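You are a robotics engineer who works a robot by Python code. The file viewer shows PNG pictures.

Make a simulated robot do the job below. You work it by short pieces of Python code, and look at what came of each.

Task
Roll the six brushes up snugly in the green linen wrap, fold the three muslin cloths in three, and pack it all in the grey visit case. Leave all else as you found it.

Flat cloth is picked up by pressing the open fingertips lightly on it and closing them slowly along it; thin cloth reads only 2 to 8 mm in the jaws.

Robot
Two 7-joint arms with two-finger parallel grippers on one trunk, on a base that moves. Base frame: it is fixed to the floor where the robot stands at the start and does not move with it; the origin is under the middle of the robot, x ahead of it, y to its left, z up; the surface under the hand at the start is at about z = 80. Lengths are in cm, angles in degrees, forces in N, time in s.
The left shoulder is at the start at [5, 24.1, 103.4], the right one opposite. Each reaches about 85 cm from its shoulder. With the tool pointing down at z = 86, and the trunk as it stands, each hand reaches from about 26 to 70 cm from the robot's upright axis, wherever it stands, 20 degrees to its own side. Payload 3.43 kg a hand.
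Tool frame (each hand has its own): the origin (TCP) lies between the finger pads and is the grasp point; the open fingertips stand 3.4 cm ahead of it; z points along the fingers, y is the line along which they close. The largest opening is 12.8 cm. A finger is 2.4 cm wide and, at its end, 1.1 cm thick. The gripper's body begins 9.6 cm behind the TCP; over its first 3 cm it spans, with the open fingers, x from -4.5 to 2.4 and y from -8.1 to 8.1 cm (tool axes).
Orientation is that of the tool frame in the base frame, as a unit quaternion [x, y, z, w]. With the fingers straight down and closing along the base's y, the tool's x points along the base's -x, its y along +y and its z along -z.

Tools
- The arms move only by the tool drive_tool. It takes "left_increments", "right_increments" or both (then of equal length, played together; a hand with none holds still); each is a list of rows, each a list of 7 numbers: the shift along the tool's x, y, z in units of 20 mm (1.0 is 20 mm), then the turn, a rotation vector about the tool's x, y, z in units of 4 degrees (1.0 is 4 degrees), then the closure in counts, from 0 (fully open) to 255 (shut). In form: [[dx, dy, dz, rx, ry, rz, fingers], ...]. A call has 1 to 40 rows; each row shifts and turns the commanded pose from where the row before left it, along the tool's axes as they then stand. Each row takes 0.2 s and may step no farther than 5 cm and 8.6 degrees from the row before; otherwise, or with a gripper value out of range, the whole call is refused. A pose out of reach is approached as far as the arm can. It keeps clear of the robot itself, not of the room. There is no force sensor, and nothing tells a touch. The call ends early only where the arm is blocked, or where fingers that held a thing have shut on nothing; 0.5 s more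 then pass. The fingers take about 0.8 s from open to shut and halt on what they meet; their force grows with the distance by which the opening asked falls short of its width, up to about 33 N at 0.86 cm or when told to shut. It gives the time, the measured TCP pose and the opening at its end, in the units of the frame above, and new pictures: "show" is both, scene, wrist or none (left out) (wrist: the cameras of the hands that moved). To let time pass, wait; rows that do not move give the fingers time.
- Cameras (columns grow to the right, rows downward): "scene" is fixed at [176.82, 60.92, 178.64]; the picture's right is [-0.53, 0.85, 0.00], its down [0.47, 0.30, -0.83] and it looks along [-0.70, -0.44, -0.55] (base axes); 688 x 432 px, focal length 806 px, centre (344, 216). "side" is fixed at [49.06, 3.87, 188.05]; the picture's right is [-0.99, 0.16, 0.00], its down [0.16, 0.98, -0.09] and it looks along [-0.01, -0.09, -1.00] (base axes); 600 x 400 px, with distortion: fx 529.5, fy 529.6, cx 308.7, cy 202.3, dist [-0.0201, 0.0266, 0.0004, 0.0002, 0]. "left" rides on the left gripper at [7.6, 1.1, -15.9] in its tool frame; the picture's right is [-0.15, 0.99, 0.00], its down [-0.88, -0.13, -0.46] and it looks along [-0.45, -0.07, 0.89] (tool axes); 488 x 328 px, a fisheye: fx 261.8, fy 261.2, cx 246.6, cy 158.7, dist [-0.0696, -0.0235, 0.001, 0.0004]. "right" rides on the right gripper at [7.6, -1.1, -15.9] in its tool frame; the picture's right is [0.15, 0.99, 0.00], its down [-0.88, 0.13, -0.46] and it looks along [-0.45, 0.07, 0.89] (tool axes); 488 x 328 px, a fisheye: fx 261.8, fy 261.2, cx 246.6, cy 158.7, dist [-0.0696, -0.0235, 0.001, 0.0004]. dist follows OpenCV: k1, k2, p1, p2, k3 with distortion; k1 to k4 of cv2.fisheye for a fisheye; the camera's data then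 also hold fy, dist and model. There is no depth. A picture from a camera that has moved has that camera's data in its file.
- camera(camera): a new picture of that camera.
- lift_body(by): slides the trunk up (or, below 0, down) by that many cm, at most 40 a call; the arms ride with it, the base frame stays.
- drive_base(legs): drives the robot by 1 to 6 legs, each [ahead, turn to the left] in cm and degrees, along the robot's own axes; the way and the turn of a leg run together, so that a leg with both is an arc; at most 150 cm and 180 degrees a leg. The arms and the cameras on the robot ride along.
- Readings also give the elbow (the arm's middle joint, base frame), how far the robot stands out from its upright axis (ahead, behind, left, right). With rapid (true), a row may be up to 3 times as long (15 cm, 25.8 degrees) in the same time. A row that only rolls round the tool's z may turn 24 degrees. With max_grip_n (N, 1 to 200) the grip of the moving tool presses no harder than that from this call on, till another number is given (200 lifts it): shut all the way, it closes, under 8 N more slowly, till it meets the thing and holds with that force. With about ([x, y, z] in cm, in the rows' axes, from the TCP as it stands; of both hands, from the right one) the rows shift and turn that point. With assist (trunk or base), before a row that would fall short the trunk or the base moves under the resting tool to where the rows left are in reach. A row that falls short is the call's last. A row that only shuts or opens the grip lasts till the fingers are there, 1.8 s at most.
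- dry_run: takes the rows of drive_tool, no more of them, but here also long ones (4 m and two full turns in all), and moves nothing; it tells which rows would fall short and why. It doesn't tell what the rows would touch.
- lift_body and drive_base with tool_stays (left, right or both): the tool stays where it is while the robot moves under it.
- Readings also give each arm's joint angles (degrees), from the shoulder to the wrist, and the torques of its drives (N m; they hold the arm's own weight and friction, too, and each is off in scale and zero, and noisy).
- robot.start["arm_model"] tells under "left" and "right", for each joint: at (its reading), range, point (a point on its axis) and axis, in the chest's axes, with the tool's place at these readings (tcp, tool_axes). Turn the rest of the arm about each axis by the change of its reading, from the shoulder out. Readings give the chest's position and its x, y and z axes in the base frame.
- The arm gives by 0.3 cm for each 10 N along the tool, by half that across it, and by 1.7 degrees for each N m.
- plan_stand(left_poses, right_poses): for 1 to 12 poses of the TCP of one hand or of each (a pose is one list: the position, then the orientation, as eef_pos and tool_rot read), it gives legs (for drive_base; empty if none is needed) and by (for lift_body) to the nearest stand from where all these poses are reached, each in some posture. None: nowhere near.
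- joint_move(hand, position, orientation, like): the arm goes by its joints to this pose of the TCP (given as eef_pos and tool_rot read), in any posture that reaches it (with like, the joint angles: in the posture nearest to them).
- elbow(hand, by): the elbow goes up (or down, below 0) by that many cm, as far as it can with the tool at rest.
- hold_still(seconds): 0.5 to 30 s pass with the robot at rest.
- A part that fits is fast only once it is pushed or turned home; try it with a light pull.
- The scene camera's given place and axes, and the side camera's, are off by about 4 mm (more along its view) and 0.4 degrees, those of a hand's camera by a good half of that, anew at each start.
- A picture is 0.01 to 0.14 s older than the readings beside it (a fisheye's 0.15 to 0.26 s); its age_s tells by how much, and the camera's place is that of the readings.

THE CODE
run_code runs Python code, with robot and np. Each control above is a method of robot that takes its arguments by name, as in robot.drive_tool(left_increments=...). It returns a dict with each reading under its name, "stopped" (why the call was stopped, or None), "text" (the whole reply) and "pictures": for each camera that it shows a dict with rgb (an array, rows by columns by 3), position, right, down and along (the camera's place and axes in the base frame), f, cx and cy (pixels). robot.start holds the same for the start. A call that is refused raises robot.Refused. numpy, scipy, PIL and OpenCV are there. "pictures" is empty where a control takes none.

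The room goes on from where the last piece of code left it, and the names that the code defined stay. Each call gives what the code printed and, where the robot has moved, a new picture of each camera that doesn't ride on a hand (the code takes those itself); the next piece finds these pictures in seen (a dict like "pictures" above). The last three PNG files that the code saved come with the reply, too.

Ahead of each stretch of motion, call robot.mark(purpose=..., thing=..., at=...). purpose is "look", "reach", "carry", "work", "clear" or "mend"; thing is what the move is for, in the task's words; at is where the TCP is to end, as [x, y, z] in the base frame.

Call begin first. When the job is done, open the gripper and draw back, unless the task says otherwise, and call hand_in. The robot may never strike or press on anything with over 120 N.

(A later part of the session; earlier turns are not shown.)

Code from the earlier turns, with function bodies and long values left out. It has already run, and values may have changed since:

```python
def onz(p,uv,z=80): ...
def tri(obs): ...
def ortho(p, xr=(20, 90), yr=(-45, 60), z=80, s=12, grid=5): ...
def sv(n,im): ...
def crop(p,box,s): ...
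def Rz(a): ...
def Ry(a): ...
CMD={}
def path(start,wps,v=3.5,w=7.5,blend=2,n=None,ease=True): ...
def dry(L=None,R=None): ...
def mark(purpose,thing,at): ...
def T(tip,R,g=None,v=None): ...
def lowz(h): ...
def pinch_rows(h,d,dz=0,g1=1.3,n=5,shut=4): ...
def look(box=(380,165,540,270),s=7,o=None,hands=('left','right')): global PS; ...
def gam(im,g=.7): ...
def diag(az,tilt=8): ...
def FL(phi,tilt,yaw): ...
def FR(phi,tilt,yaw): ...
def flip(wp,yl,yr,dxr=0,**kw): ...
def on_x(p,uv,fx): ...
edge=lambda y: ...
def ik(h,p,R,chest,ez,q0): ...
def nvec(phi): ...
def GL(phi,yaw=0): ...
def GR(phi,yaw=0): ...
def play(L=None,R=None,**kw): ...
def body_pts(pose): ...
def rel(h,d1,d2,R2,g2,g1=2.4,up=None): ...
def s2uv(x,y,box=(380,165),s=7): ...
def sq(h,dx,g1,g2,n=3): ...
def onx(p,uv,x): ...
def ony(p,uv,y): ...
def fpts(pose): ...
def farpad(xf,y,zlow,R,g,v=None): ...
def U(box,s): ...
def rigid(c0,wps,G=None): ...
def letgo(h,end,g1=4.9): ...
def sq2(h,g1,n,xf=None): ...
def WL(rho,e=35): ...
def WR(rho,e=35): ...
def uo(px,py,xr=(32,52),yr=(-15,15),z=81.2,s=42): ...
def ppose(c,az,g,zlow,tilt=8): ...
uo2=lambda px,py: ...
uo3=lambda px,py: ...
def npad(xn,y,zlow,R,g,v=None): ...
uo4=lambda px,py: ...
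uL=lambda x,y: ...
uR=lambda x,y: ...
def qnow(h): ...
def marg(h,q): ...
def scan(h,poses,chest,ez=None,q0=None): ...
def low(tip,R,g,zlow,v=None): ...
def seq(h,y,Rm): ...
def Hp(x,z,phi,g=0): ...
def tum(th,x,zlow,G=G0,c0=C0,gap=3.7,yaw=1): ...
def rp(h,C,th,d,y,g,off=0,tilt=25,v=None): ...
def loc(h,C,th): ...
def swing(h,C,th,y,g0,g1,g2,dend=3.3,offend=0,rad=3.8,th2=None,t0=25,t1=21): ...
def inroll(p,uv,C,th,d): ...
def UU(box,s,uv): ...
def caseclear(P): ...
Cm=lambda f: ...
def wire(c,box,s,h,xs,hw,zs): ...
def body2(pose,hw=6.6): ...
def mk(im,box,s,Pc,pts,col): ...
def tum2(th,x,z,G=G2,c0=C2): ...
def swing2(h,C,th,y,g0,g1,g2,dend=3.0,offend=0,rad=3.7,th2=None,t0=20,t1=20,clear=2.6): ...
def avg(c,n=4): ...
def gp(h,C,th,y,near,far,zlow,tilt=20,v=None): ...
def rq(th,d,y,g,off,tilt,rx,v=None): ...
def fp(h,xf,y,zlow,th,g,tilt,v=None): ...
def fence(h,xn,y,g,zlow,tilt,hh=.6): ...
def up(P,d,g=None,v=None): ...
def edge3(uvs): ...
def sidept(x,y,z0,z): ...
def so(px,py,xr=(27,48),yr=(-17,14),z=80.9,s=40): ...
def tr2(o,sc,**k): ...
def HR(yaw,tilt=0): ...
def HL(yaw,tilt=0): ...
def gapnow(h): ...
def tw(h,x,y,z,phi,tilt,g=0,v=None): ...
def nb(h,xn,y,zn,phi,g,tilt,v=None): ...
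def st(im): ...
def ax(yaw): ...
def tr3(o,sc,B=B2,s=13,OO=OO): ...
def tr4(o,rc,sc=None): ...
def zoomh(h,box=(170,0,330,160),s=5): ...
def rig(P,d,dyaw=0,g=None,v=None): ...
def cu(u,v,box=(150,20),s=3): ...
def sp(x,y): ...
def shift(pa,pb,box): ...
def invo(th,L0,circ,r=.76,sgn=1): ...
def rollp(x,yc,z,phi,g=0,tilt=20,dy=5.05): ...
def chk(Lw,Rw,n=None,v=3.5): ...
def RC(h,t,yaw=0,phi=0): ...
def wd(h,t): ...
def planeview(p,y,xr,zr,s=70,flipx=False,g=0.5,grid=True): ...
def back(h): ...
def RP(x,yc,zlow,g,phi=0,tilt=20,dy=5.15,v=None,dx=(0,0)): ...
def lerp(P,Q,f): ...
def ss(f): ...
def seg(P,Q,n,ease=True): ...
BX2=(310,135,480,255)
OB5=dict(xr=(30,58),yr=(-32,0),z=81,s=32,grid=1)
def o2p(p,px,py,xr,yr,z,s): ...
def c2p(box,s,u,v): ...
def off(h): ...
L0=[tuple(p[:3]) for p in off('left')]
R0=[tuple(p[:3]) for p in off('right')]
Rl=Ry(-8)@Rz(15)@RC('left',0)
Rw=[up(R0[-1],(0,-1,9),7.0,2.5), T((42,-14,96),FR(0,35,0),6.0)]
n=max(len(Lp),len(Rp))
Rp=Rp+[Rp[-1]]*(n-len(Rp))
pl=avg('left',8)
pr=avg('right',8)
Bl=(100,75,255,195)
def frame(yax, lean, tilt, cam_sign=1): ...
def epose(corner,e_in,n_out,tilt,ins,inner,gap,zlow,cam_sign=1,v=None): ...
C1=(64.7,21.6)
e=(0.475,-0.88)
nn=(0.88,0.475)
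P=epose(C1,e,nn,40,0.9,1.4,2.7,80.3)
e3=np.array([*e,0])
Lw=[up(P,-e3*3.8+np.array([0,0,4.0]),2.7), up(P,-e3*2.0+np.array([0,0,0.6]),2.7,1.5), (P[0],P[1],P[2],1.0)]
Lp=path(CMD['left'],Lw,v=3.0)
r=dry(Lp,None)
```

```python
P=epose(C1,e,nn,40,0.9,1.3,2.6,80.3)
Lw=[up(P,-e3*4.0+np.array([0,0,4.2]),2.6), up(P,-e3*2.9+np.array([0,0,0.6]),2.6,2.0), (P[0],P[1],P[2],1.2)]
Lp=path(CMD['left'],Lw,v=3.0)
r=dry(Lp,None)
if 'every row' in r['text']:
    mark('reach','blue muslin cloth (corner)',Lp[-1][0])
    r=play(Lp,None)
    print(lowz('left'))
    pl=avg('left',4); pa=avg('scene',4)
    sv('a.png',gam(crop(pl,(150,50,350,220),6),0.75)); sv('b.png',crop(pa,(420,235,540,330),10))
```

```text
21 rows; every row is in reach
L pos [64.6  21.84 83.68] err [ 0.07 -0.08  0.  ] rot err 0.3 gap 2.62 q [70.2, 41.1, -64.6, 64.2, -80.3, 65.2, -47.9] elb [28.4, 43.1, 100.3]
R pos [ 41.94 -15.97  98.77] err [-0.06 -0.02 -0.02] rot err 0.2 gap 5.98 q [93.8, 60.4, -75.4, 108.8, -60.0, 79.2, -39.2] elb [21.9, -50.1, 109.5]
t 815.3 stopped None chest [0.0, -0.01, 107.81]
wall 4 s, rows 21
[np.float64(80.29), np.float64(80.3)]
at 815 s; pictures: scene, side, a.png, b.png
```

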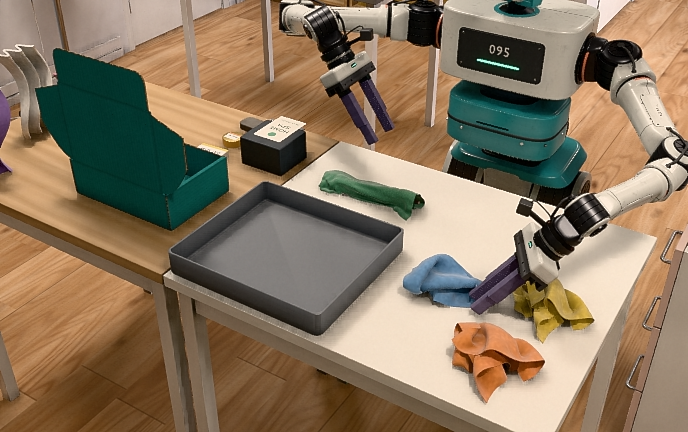

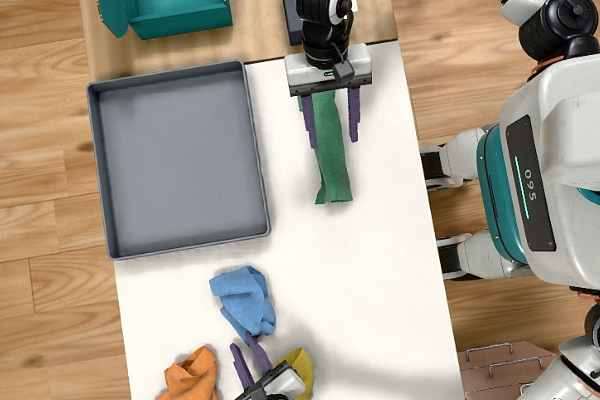

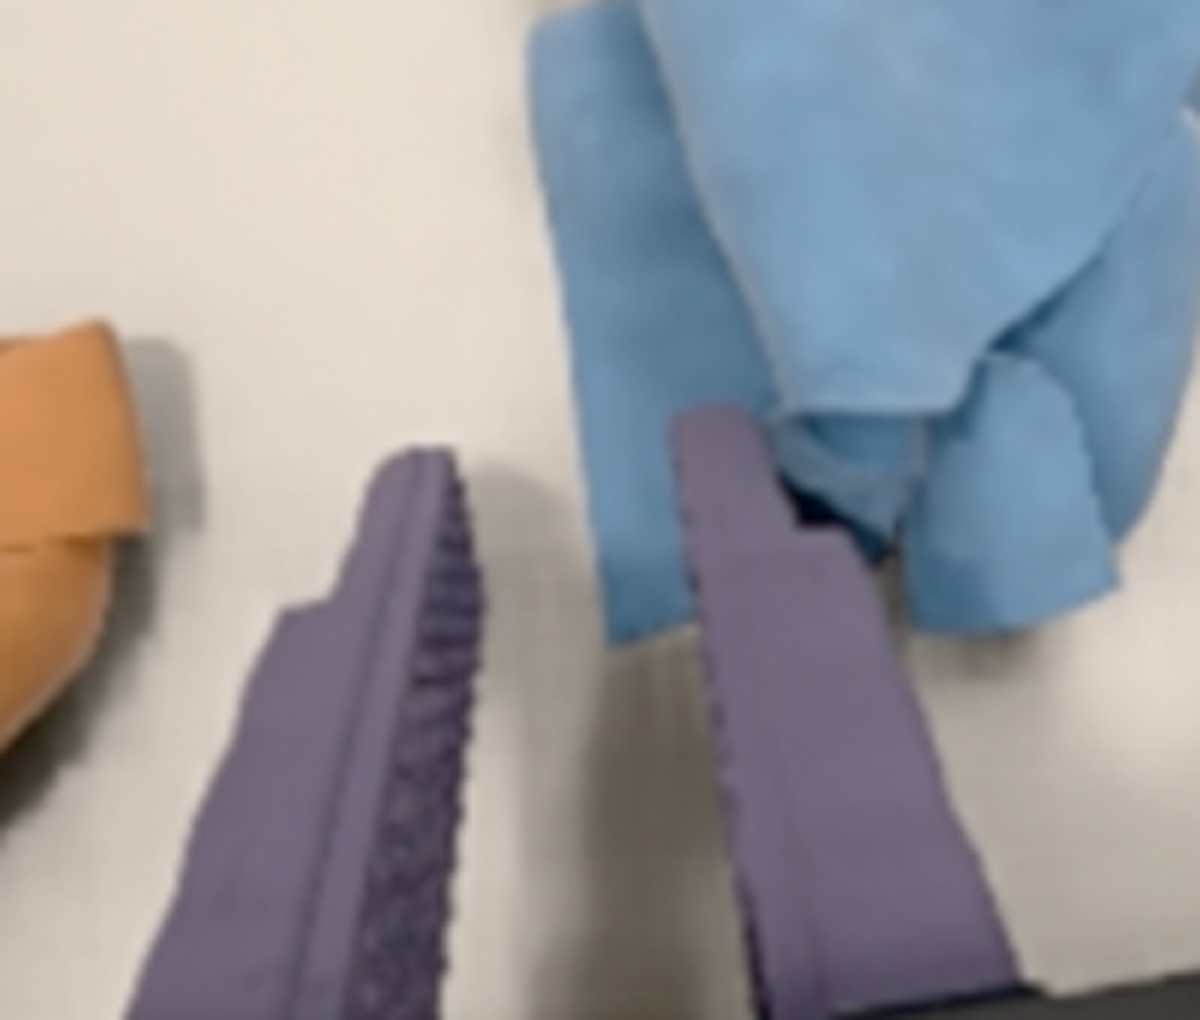

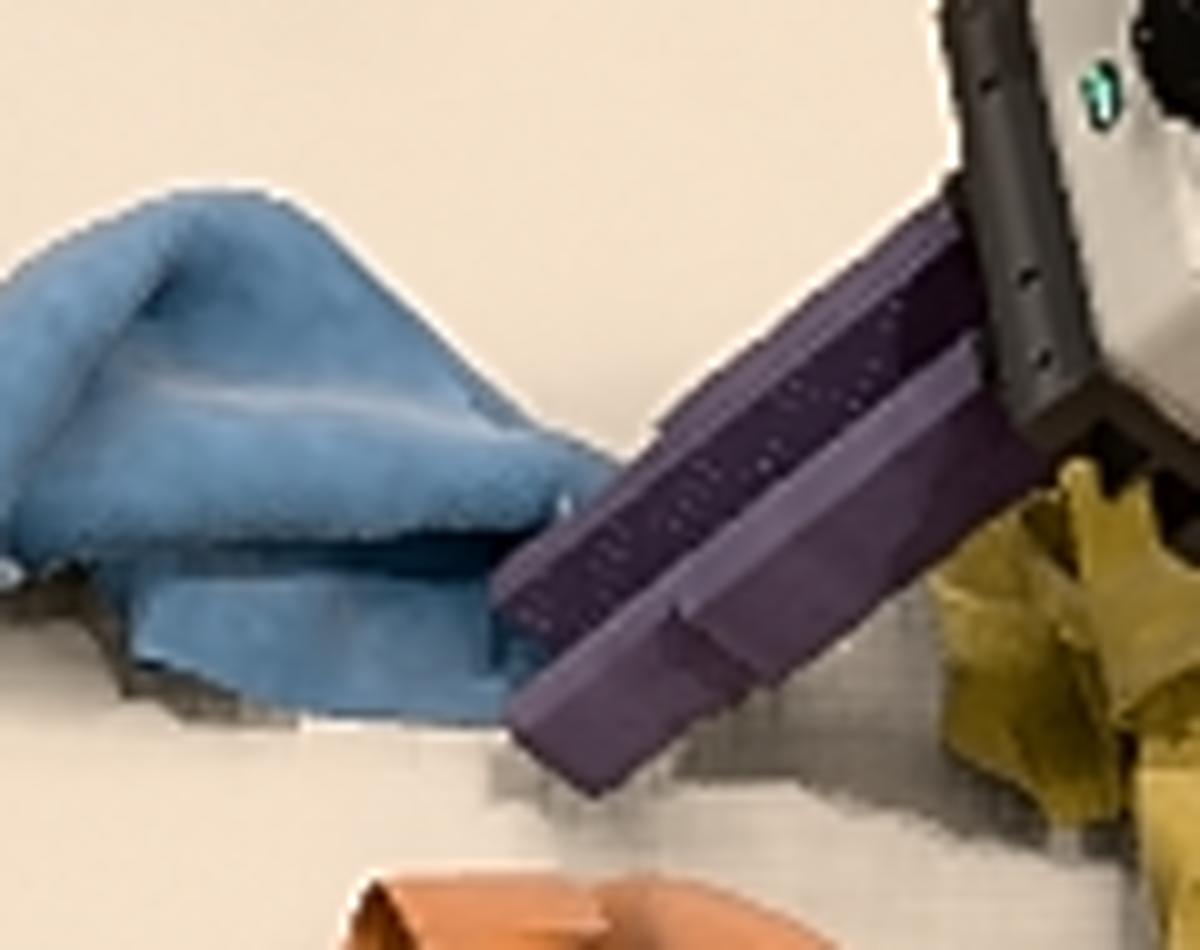

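```python
print([ (np.round(p[0]-CMD['left'][0],2),p[2]) for p in pinch_rows('left',(1.1,0,0),n=3,shut=2)])
def pinchseq(P,n,dz,g0=None,shift=None):
    n=np.array([n[0],n[1],0.]); g0=P[2] if g0 is None else g0
    sh=(g0/2-0.2) if shift is None else shift
    b=P[0]+np.array([0,0,dz]); out=[(b,P[1],g0)]
    for g in np.linspace(g0,1.3,4)[1:]:
        out.append((b+n*sh*(g0-g)/g0,P[1],g))
    out+= [(b+n*sh*0.8,P[1],0),(b+n*sh,P[1],0),(b+n*sh,P[1],0)]
    return out
Lp=pinchseq(CMD['left'],nn,-0.3)
mark('work','blue muslin cloth (pinch corner)',Lp[-1][0])
r=play(Lp,None,max_grip_n=200)
print(lowz('left'))
pl=avg('left',4); pa=avg('scene',4)
sv('a.png',gam(crop(pl,(150,50,350,220),6),0.75)); sv('b.png',crop(pa,(420,235,540,330),10))
```

```text
[(array([0., 0., 0.]), np.float64(2.1666666666666665)), (array([0.21, 0.  , 0.  ]), np.float64(1.7333333333333334)), (array([0.41, 0.  , 0.  ]), np.float64(1.3)), (array([0.62, 0.  , 0.  ]), 0), (array([1.1, 0. , 0. ]), 0), (array([1.1, 0. , 0. ]), 0), (array([1.1, 0. , 0. ]), 0)]
L pos [65.52 22.39 83.54] err [ 0.03 -0.05  0.16] rot err 0.2 gap 0.0 q [70.7, 39.4, -64.2, 59.7, -79.5, 66.1, -50.9] elb [29.0, 42.4, 100.3]
R pos [ 41.92 -15.97  98.78] err [-0.08 -0.02 -0.01] rot err 0.2 gap 5.98 q [93.8, 60.4, -75.4, 108.8, -60.0, 79.2, -39.2] elb [21.9, -50.1, 109.4]
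t 816.8 stopped None chest [-0.02, -0.01, 107.81]
wall 3 s, rows 7
[np.float64(80.16), np.float64(80.17)]
at 817 s; pictures: scene, side, a.png, b.png
```

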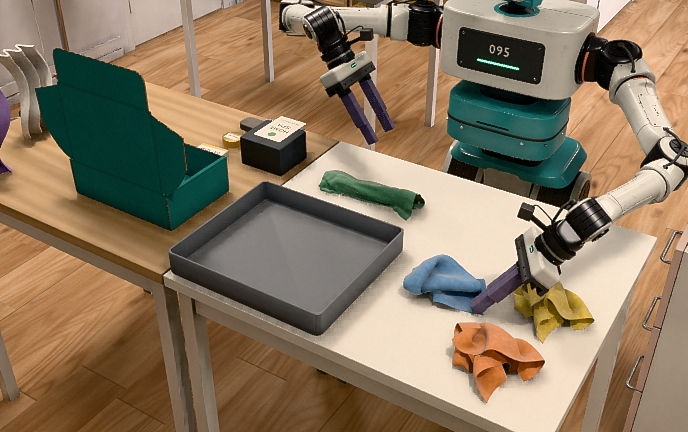

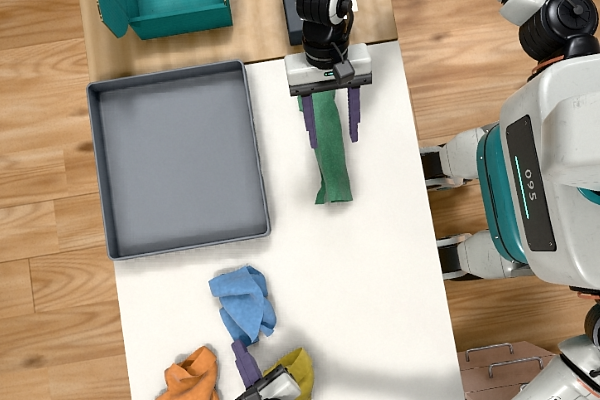

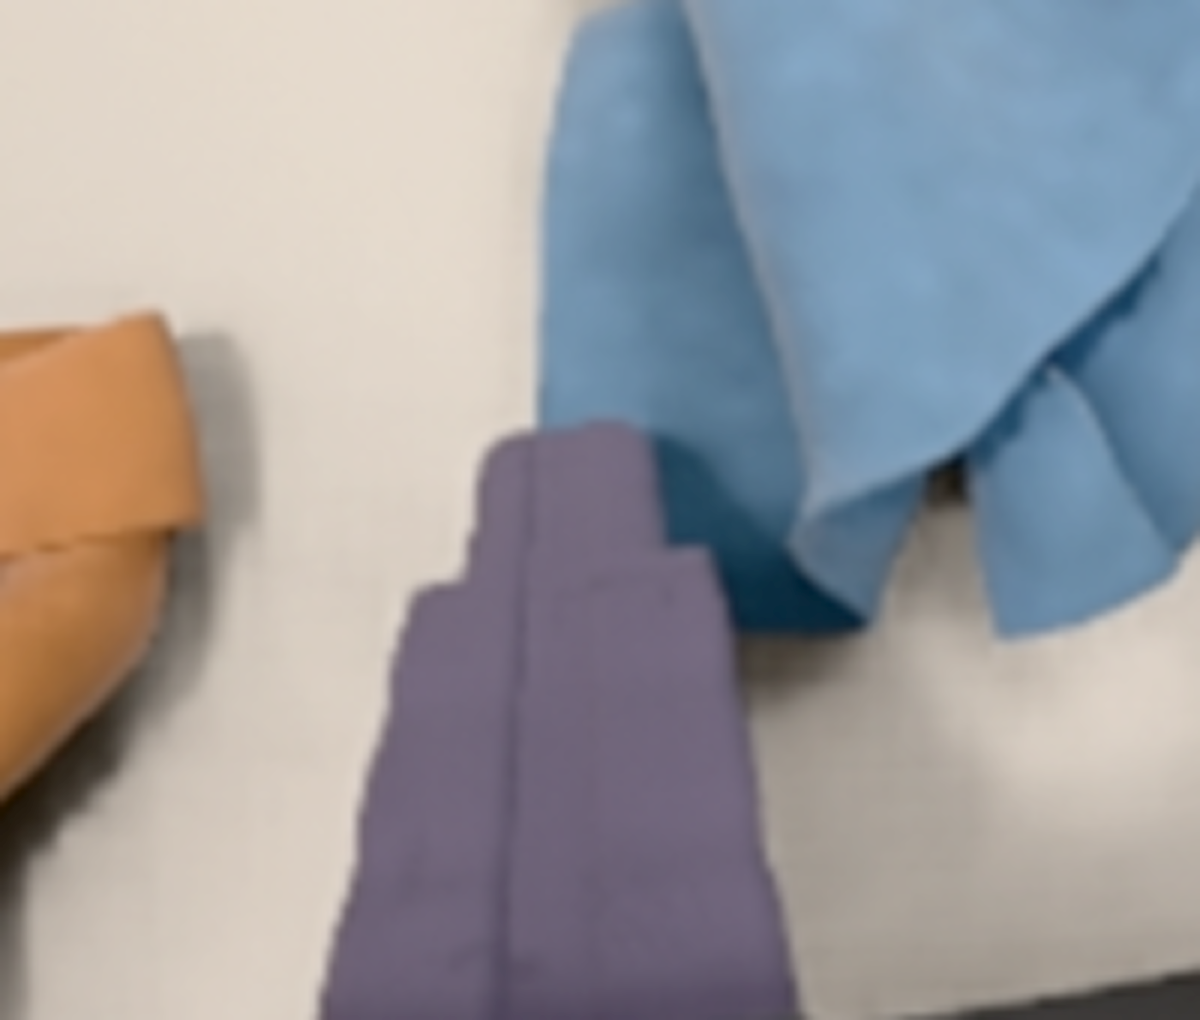

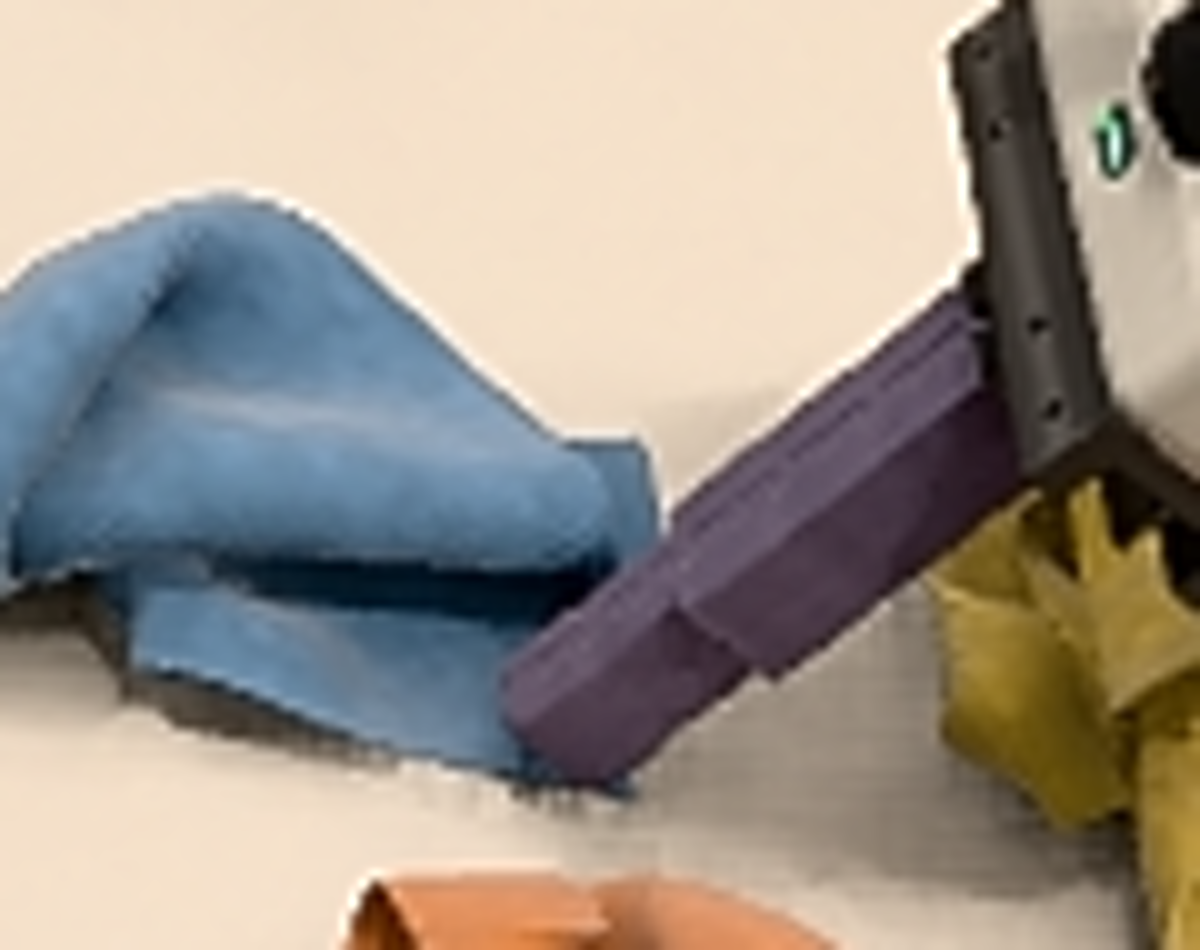

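```python
from scipy.spatial.transform import Rotation as Ro
def pitched(R,n,deg):
    n=np.array([n[0],n[1],0.]); ax=np.cross([0,0,1.],n); ax/=np.linalg.norm(ax)
    return Ro.from_rotvec(ax*np.radians(deg)).as_matrix()@R
def innerlow(P,n):
    # lowest corner of the inner pad's face (inner = finger on the -n side)
    n=np.array([n[0],n[1],0.]); y=P[1][:,1]*np.sign(P[1][:,1]@n)
    c=[P[0]+3.4*P[1][:,2]-y*P[2]/2+s*1.2*P[1][:,0] for s in(-1,1)]
    return min(c,key=lambda q:q[2])
def byinner(pt,R,n,g):
    P=(np.zeros(3),R,g); return (np.array(pt,float)-innerlow(P,n),R,g)
R0=CMD['left'][1]; q0=innerlow(CMD['left'],nn); print(q0)
R1=pitched(R0,nn,4.0)
q=q0.copy(); q[2]=80.15
a=byinner(q+[0,0,0.25],R1,nn,2.1)
Lp=[byinner(q+[0,0,0.15],pitched(R0,nn,2),nn,1.3),a,a,byinner(q-[0,0,0.2],R1,nn,2.1)]
r=dry(Lp,None)
if 'every row' in r['text']:
    mark('mend','blue muslin cloth (pinch corner again)',Lp[-1][0])
    r=play(Lp,None)
    print(lowz('left'))
    pl=avg('left',4); pa=avg('scene',4)
    sv('a.png',gam(crop(pl,(150,50,350,220),6),0.75)); sv('b.png',crop(pa,(420,235,540,330),10))
```

```text
[66.1  21.33 80.  ]
4 rows; every row is in reach
L pos [66.61 23.01 83.47] err [-0.01 -0.04  0.23] rot err 0.3 gap 2.1 q [72.9, 34.7, -63.6, 48.5, -77.0, 71.1, -55.4] elb [30.6, 40.3, 100.9]
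R pos [ 41.92 -15.96  98.8 ] err [-0.08 -0.01  0.01] rot err 0.2 gap 5.98 q [93.8, 60.4, -75.4, 108.8, -60.0, 79.2, -39.2] elb [21.9, -50.1, 109.5]
t 818.0 stopped None chest [-0.03, 0.0, 107.82]
wall 2 s, rows 4
[np.float64(80.17), np.float64(79.96)]
at 818 s; pictures: scene, side, a.png, b.png
```

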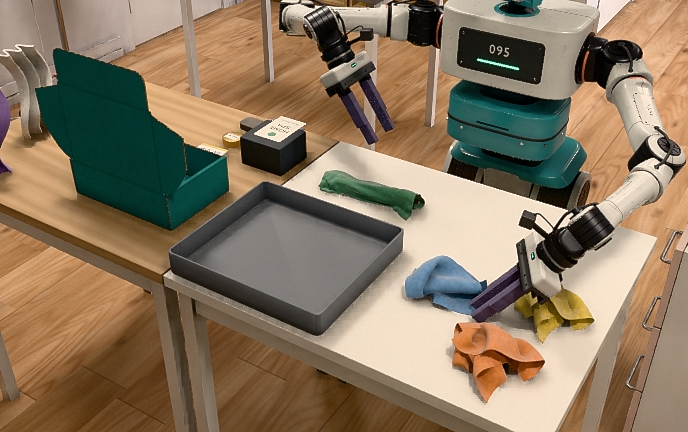

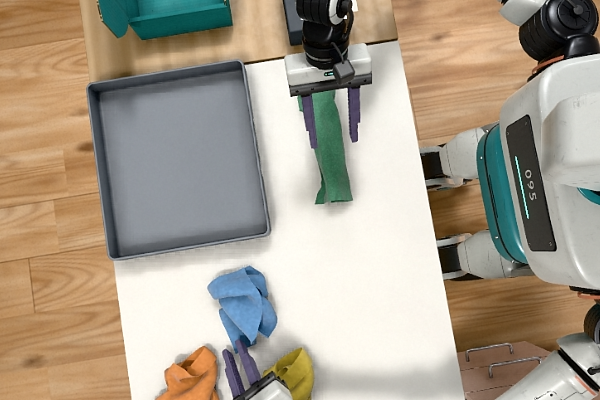

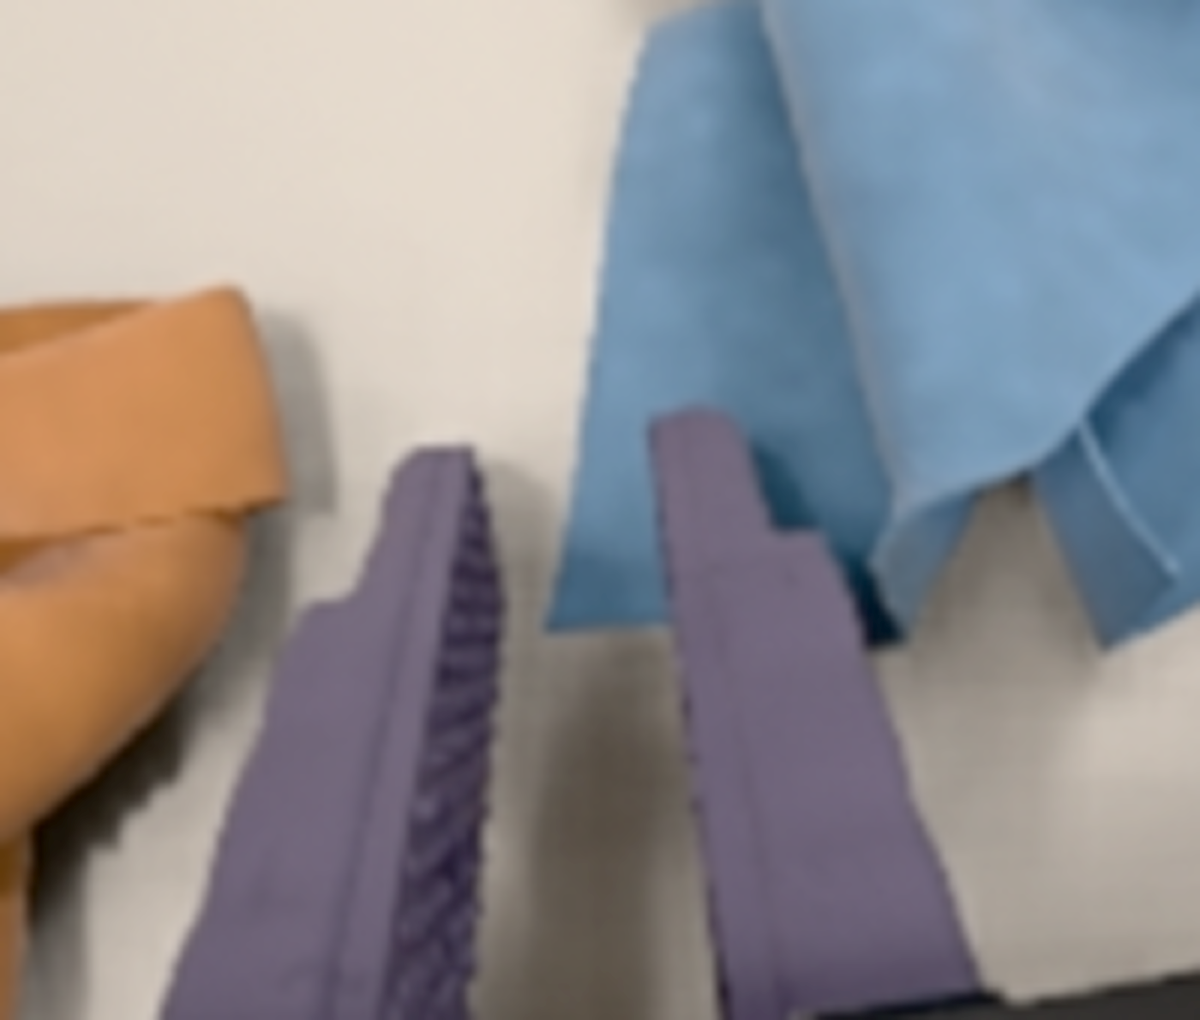

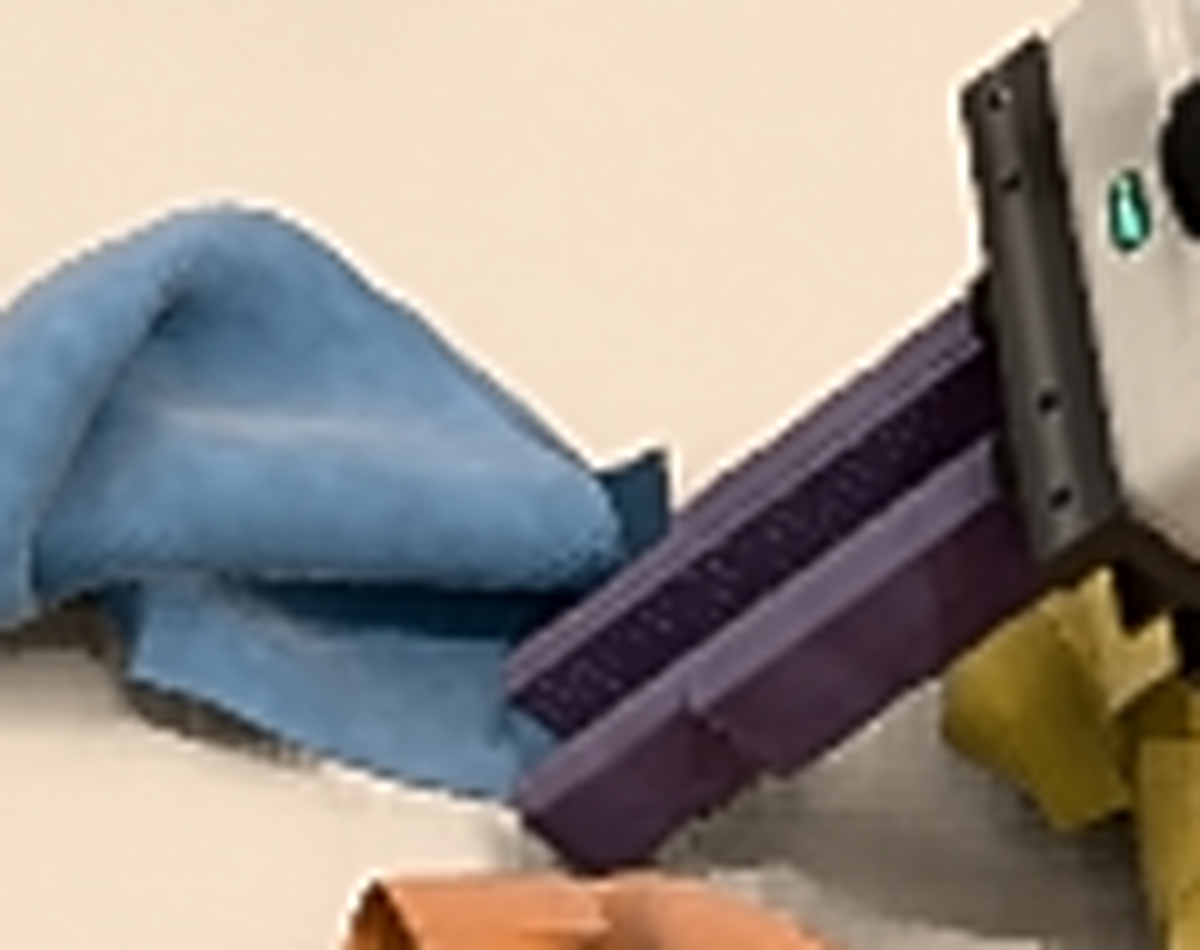

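```python
qq=q-[0,0,0.2]
Lp=[byinner(qq,pitched(R0,nn,4.3),nn,1.7),byinner(qq,pitched(R0,nn,4.8),nn,1.3)]
for ge,pt in ((0.9,5.3),(0.4,6),(0.2,6),(0.2,6)):
    p_=byinner(qq,pitched(R0,nn,pt),nn,ge); Lp.append((p_[0],p_[1],0))
mark('work','blue muslin cloth (pinch corner)',Lp[-1][0])
r=play(Lp,None,max_grip_n=25)
print(lowz('left'))
pl=avg('left',4); pa=avg('scene',4)
sv('a.png',gam(crop(pl,(150,50,350,220),6),0.75)); sv('b.png',crop(pa,(420,235,540,330),10))
```

```text
L pos [66.01 22.64 83.51] err [ 0.12 -0.02  0.21] rot err 0.4 gap 0.0 q [72.5, 34.9, -63.2, 48.8, -75.9, 72.2, -54.5] elb [30.5, 40.4, 100.7]
R pos [ 41.92 -15.97  98.78] err [-0.08 -0.02 -0.01] rot err 0.2 gap 5.98 q [93.8, 60.4, -75.4, 108.8, -60.0, 79.2, -39.2] elb [21.9, -50.1, 109.4]
t 819.4 stopped None chest [-0.02, 0.0, 107.81]
wall 3 s, rows 6
[np.float64(80.16), np.float64(80.05)]
at 819 s; pictures: scene, side, a.png, b.png
```

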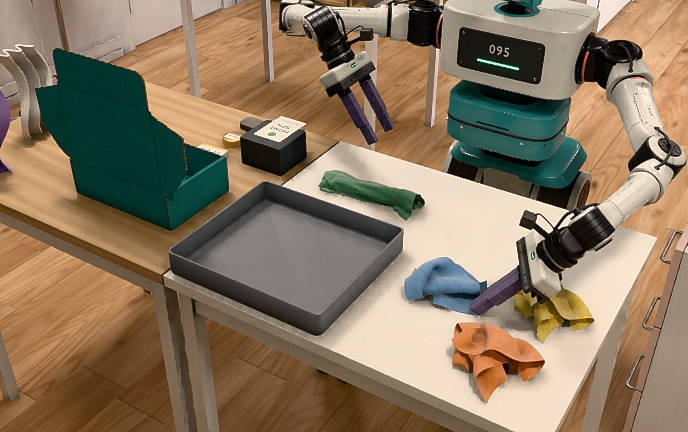

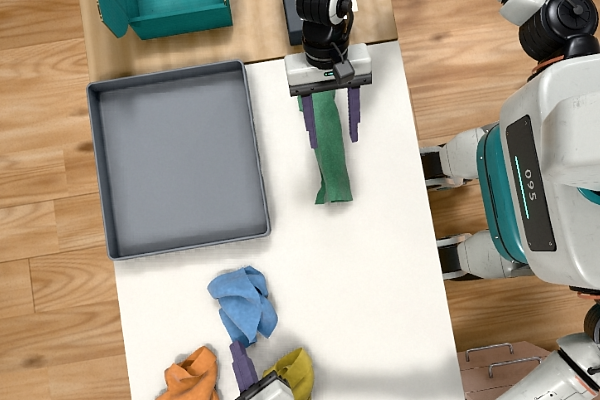

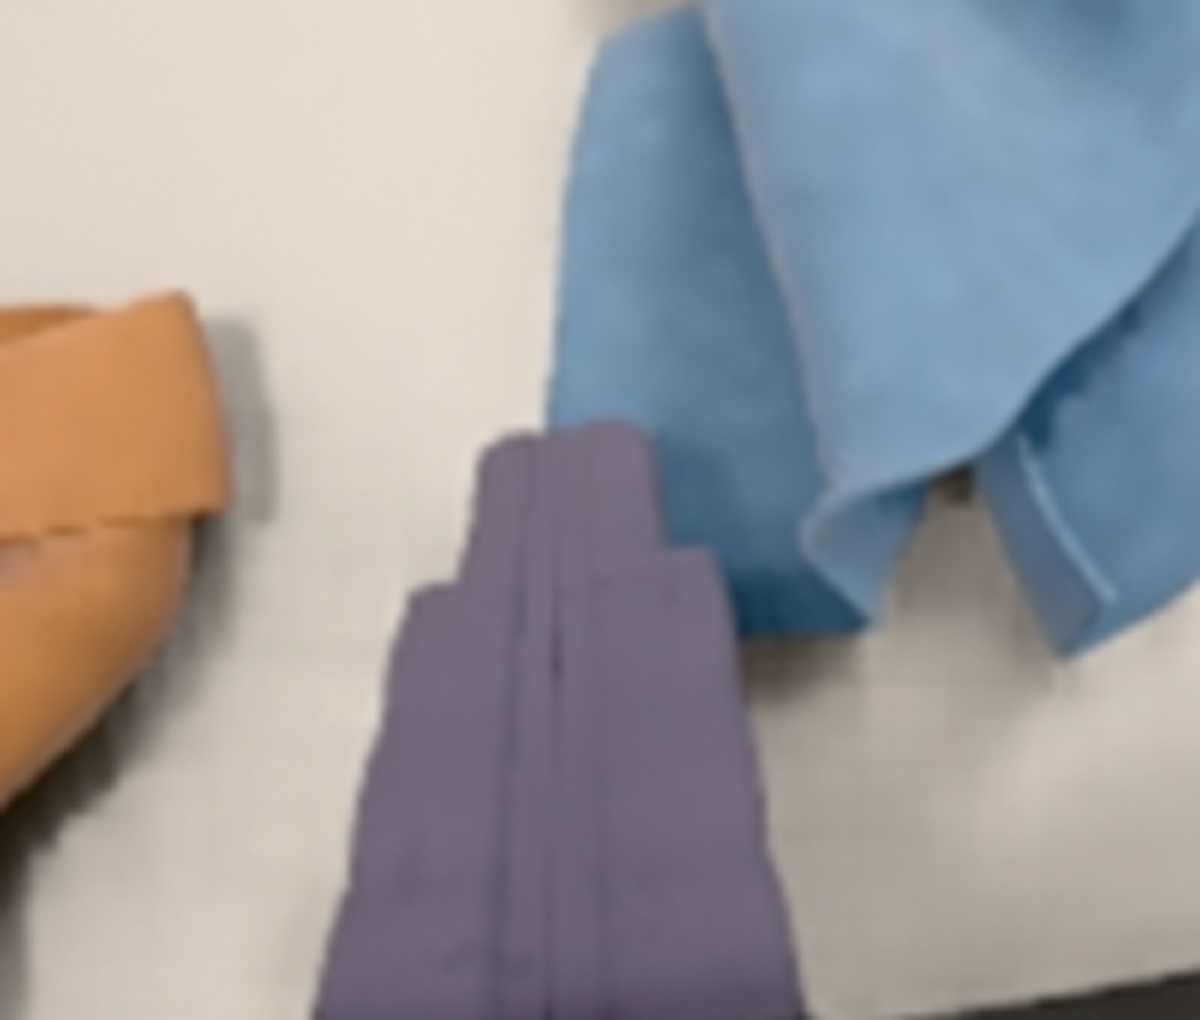

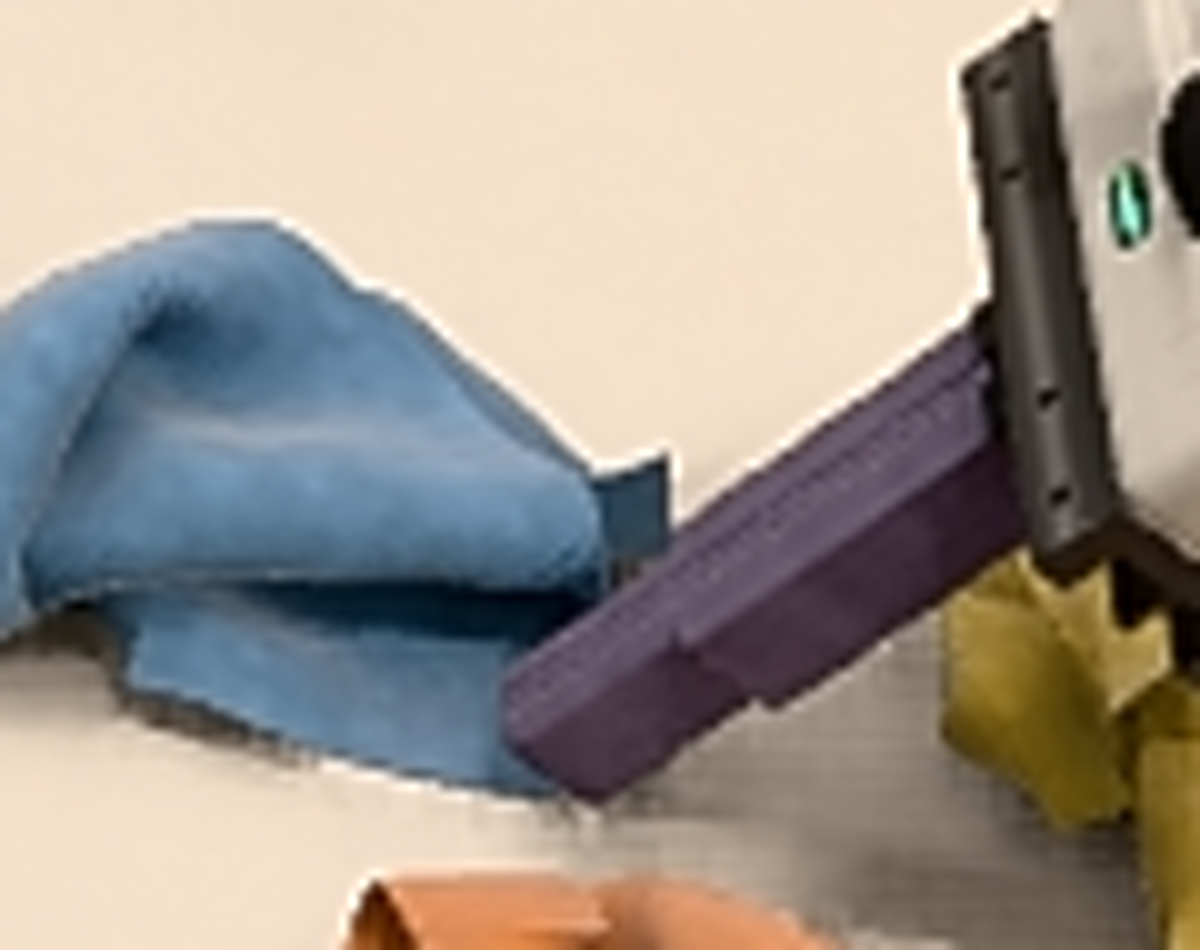

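```python
pl=avg('left',8); pa=avg('scene',8); pb=avg('side',8)
Bl=(230,60,390,190); Bs=(440,255,510,315)
sv('a.png',gam(crop(pl,Bl,8),0.75)); sv('b.png',gam(crop(pa,Bs,16),0.8))
O=((54,74),(2,25),82.5,48); sv('c.png',ortho(pb,*O,1))
```

```text
at 819 s; pictures: a.png, b.png, c.png
```

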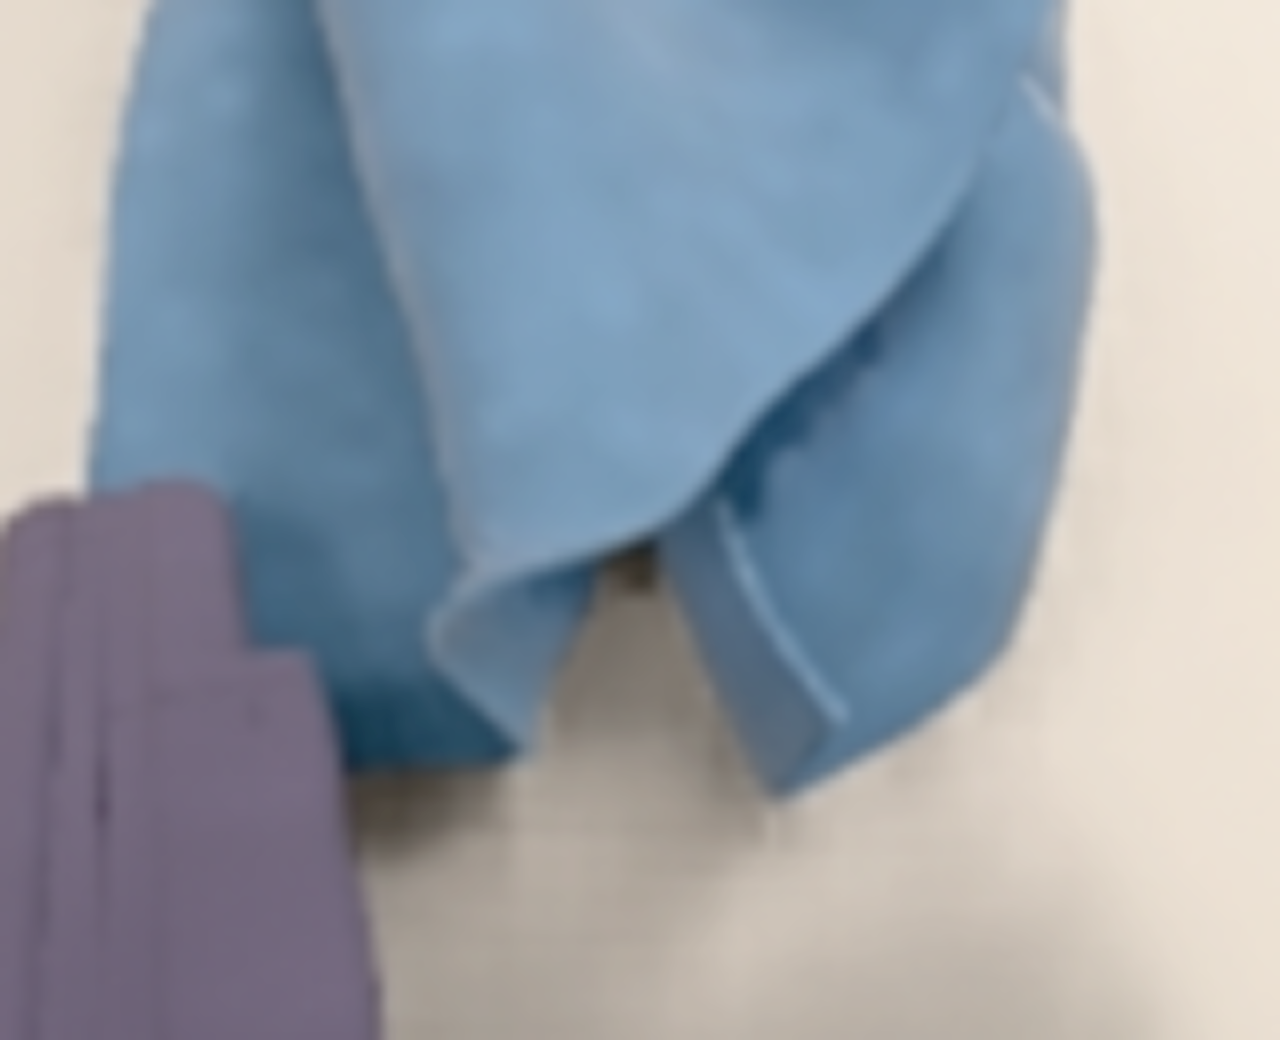

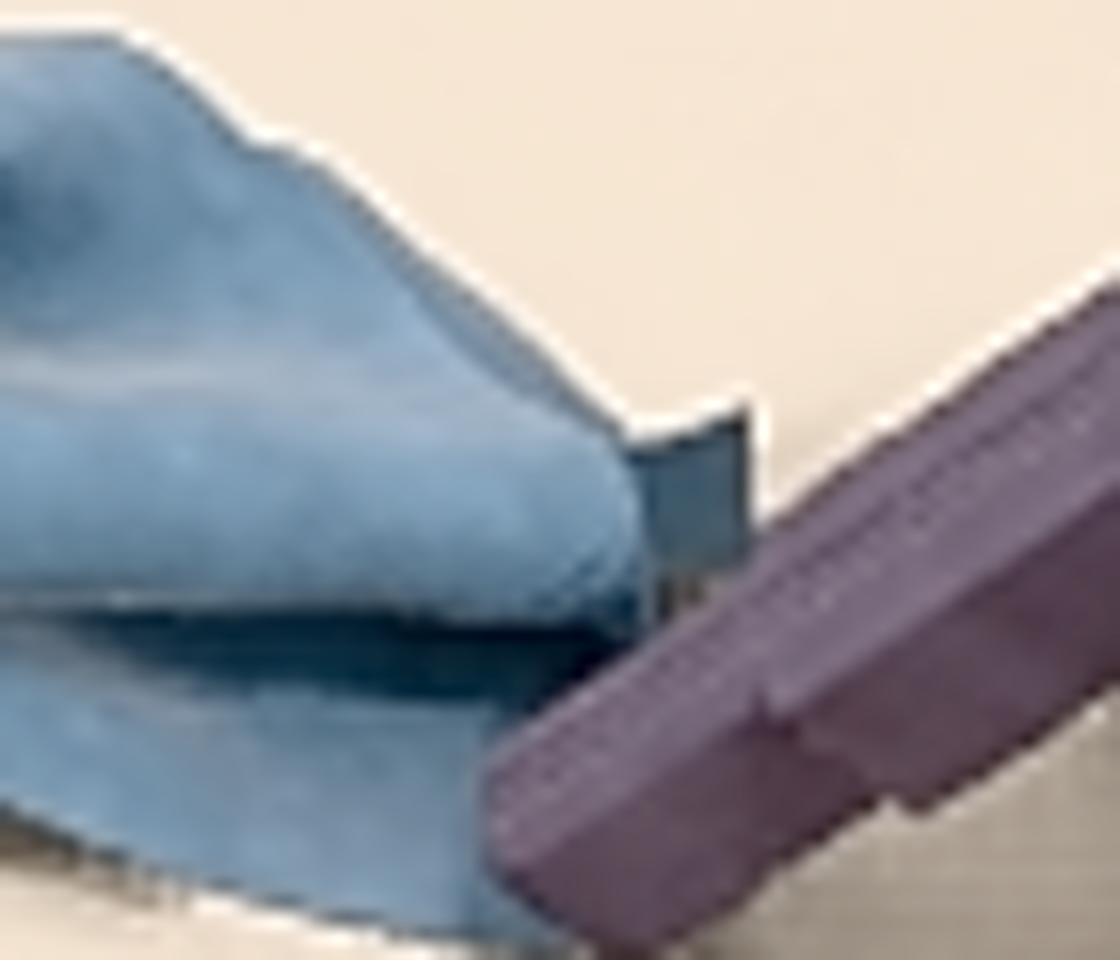

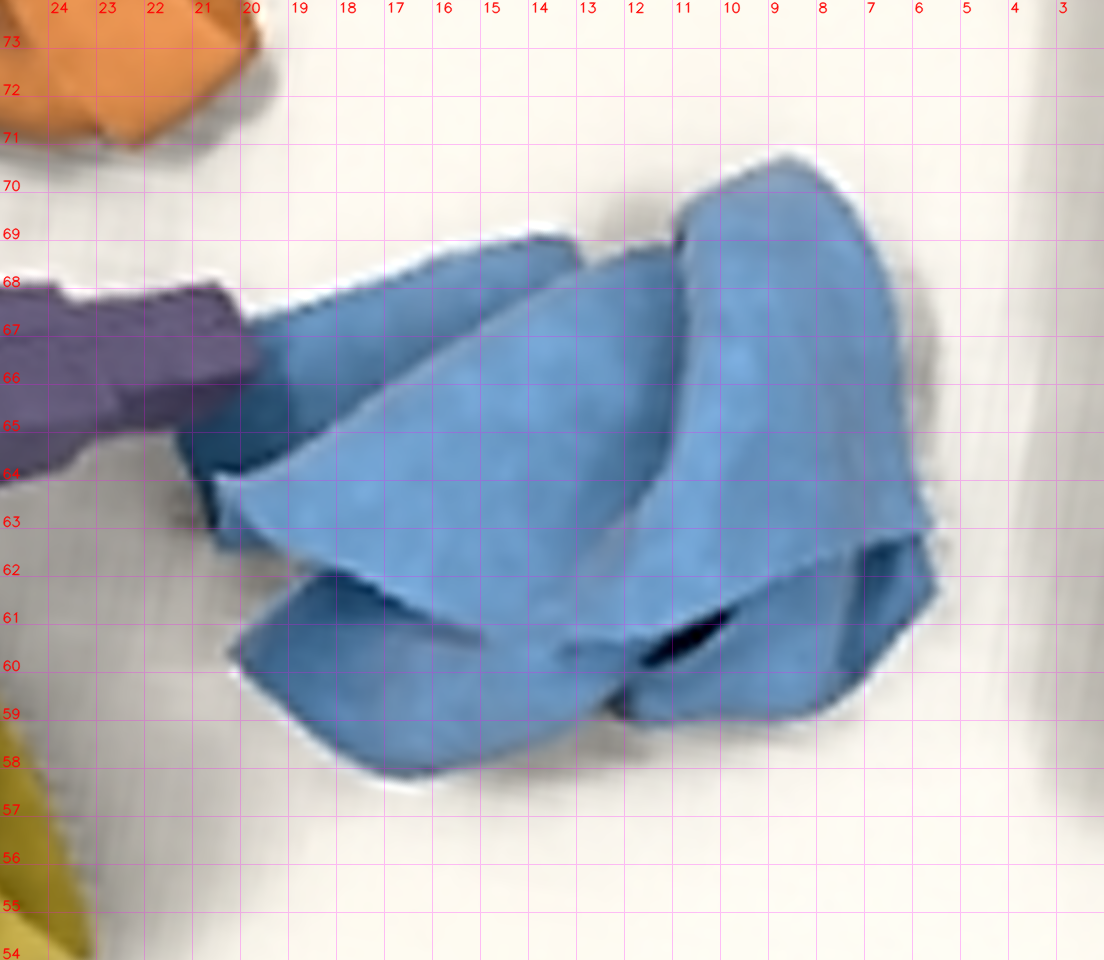

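```python
K=tri([(pl,c2p(Bl,8,848,720)),(pa,c2p(Bs,16,748,405))]); print('corner',K)
print('corner+side',tri([(pl,c2p(Bl,8,848,720)),(pa,c2p(Bs,16,748,405)),(pb,np.ravel(o2p(pb,230,655,*O)))]))
print('base',tri([(pl,c2p(Bl,8,778,802)),(pa,c2p(Bs,16,756,566))]),onz(pl,c2p(Bl,8,778,802),80.2), onz(pl,c2p(Bl,8,660,540),80.2))
print('top edge inner',tri([(pl,c2p(Bl,8,722,505)),(pb,np.ravel(o2p(pb,335,570,*O)))]), onz(pl,c2p(Bl,8,722,505),81.8))
print('sheet bend',tri([(pl,c2p(Bl,8,1005,655)),(pb,np.ravel(o2p(pb,395,778,*O)))]))
print('C1 fold base',onz(pl,c2p(Bl,8,525,758),80.2),'apex',tri([(pl,c2p(Bl,8,430,635)),(pb,np.ravel(o2p(pb,215,475,*O)))]))
```

```text
corner (array([60.11, 19.92, 82.98]), [0.03, 0.03])
corner+side (array([60.25, 20.04, 83.18]), [0.09, 0.1, 0.08])
base (array([60.01, 20.18, 80.61]), [0.04, 0.04]) [59.92 19.99 80.2 ] [61.98 17.73 80.2 ]
top edge inner (array([61.95, 18.1 , 82.49]), [0.19, 0.19]) [61.67 17.84 81.8 ]
sheet bend (array([57.88, 17.17, 79.87]), [0.15, 0.15])
C1 fold base [62.59 20.55 80.2 ] apex (array([64.04, 20.52, 82.6 ]), [0.06, 0.06])
at 819 s; pictures: none, as the robot has not moved
```

```python
n2=np.array([0.71,0.70,0]); e2=np.array([0.70,-0.71,0])
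R2=frame(n2,-e2,36)
K=np.array([60.15,19.95,83.0])
def atcorner(K,R,depth,g,off=0,n=None,v=None):
    tip=K+R[:,2]*depth+(0 if n is None else off*n)
    return (tip-3.4*R[:,2],R,g) if v is None else (tip-3.4*R[:,2],R,g,v)
P=atcorner(K,R2,2.0,2.0,-0.3,n2)
Lw=[up(CMD['left'],(-0.8,0.8,5.2),2.0), up(P,-R2[:,2]*4.0,2.0,2.5), (P[0],P[1],P[2],1.5)]
Lp=path(CMD['left'],Lw,v=2.5)
r=dry(Lp,None)
for p in Lp: print(np.round(p[0]+3.4*p[1][:,2],1),round(fpts(p)[:,2].min(),2),p[2])
if 'every row' in r['text']:
    mark('mend','blue muslin cloth (take the upright corner)',Lp[-1][0])
    r=play(Lp,None,max_grip_n=200)
    pl=avg('left',4); pa=avg('scene',4)
    sv('a.png',gam(crop(pl,(150,50,350,220),6),0.75)); sv('b.png',crop(pa,(420,235,540,330),10))
```

```text
10 rows; every row is in reach
[66.6 20.7 81.3] 80.43 0.23723827758839278
[66.3 21.  83.1] 82.18 0.9254641719784829
[65.6 21.2 85. ] 84.05 1.6818435513631684
[64.1 21.2 85.5] 84.61 1.9919390289056476
[61.9 20.9 85.1] 84.31 2.0000000000000004
[60.1 20.6 84.6] 83.88 2.0000000000000004
[59.6 20.1 83.7] 83.03 2.0000000000000004
[60.2 19.5 82.6] 81.86 2.0000000000000004
[60.6 19.1 81.7] 80.98 2.0000000000000004
[60.8 18.9 81.4] 80.68 2.0000000000000004
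L pos [59.38 20.31 84.17] err [ 0.02 -0.02  0.04] rot err 0.2 gap 1.99 q [71.1, 51.6, -71.6, 92.0, -96.4, 57.8, -8.5] elb [24.8, 47.2, 101.7]
R pos [ 41.94 -15.96  98.78] err [-0.06 -0.01 -0.01] rot err 0.2 gap 5.98 q [93.8, 60.4, -75.4, 108.8, -60.0, 79.2, -39.2] elb [21.9, -50.1, 109.4]
t 821.8 stopped None chest [0.0, 0.0, 107.8]
wall 4 s, rows 10
at 822 s; pictures: scene, side, a.png, b.png
```

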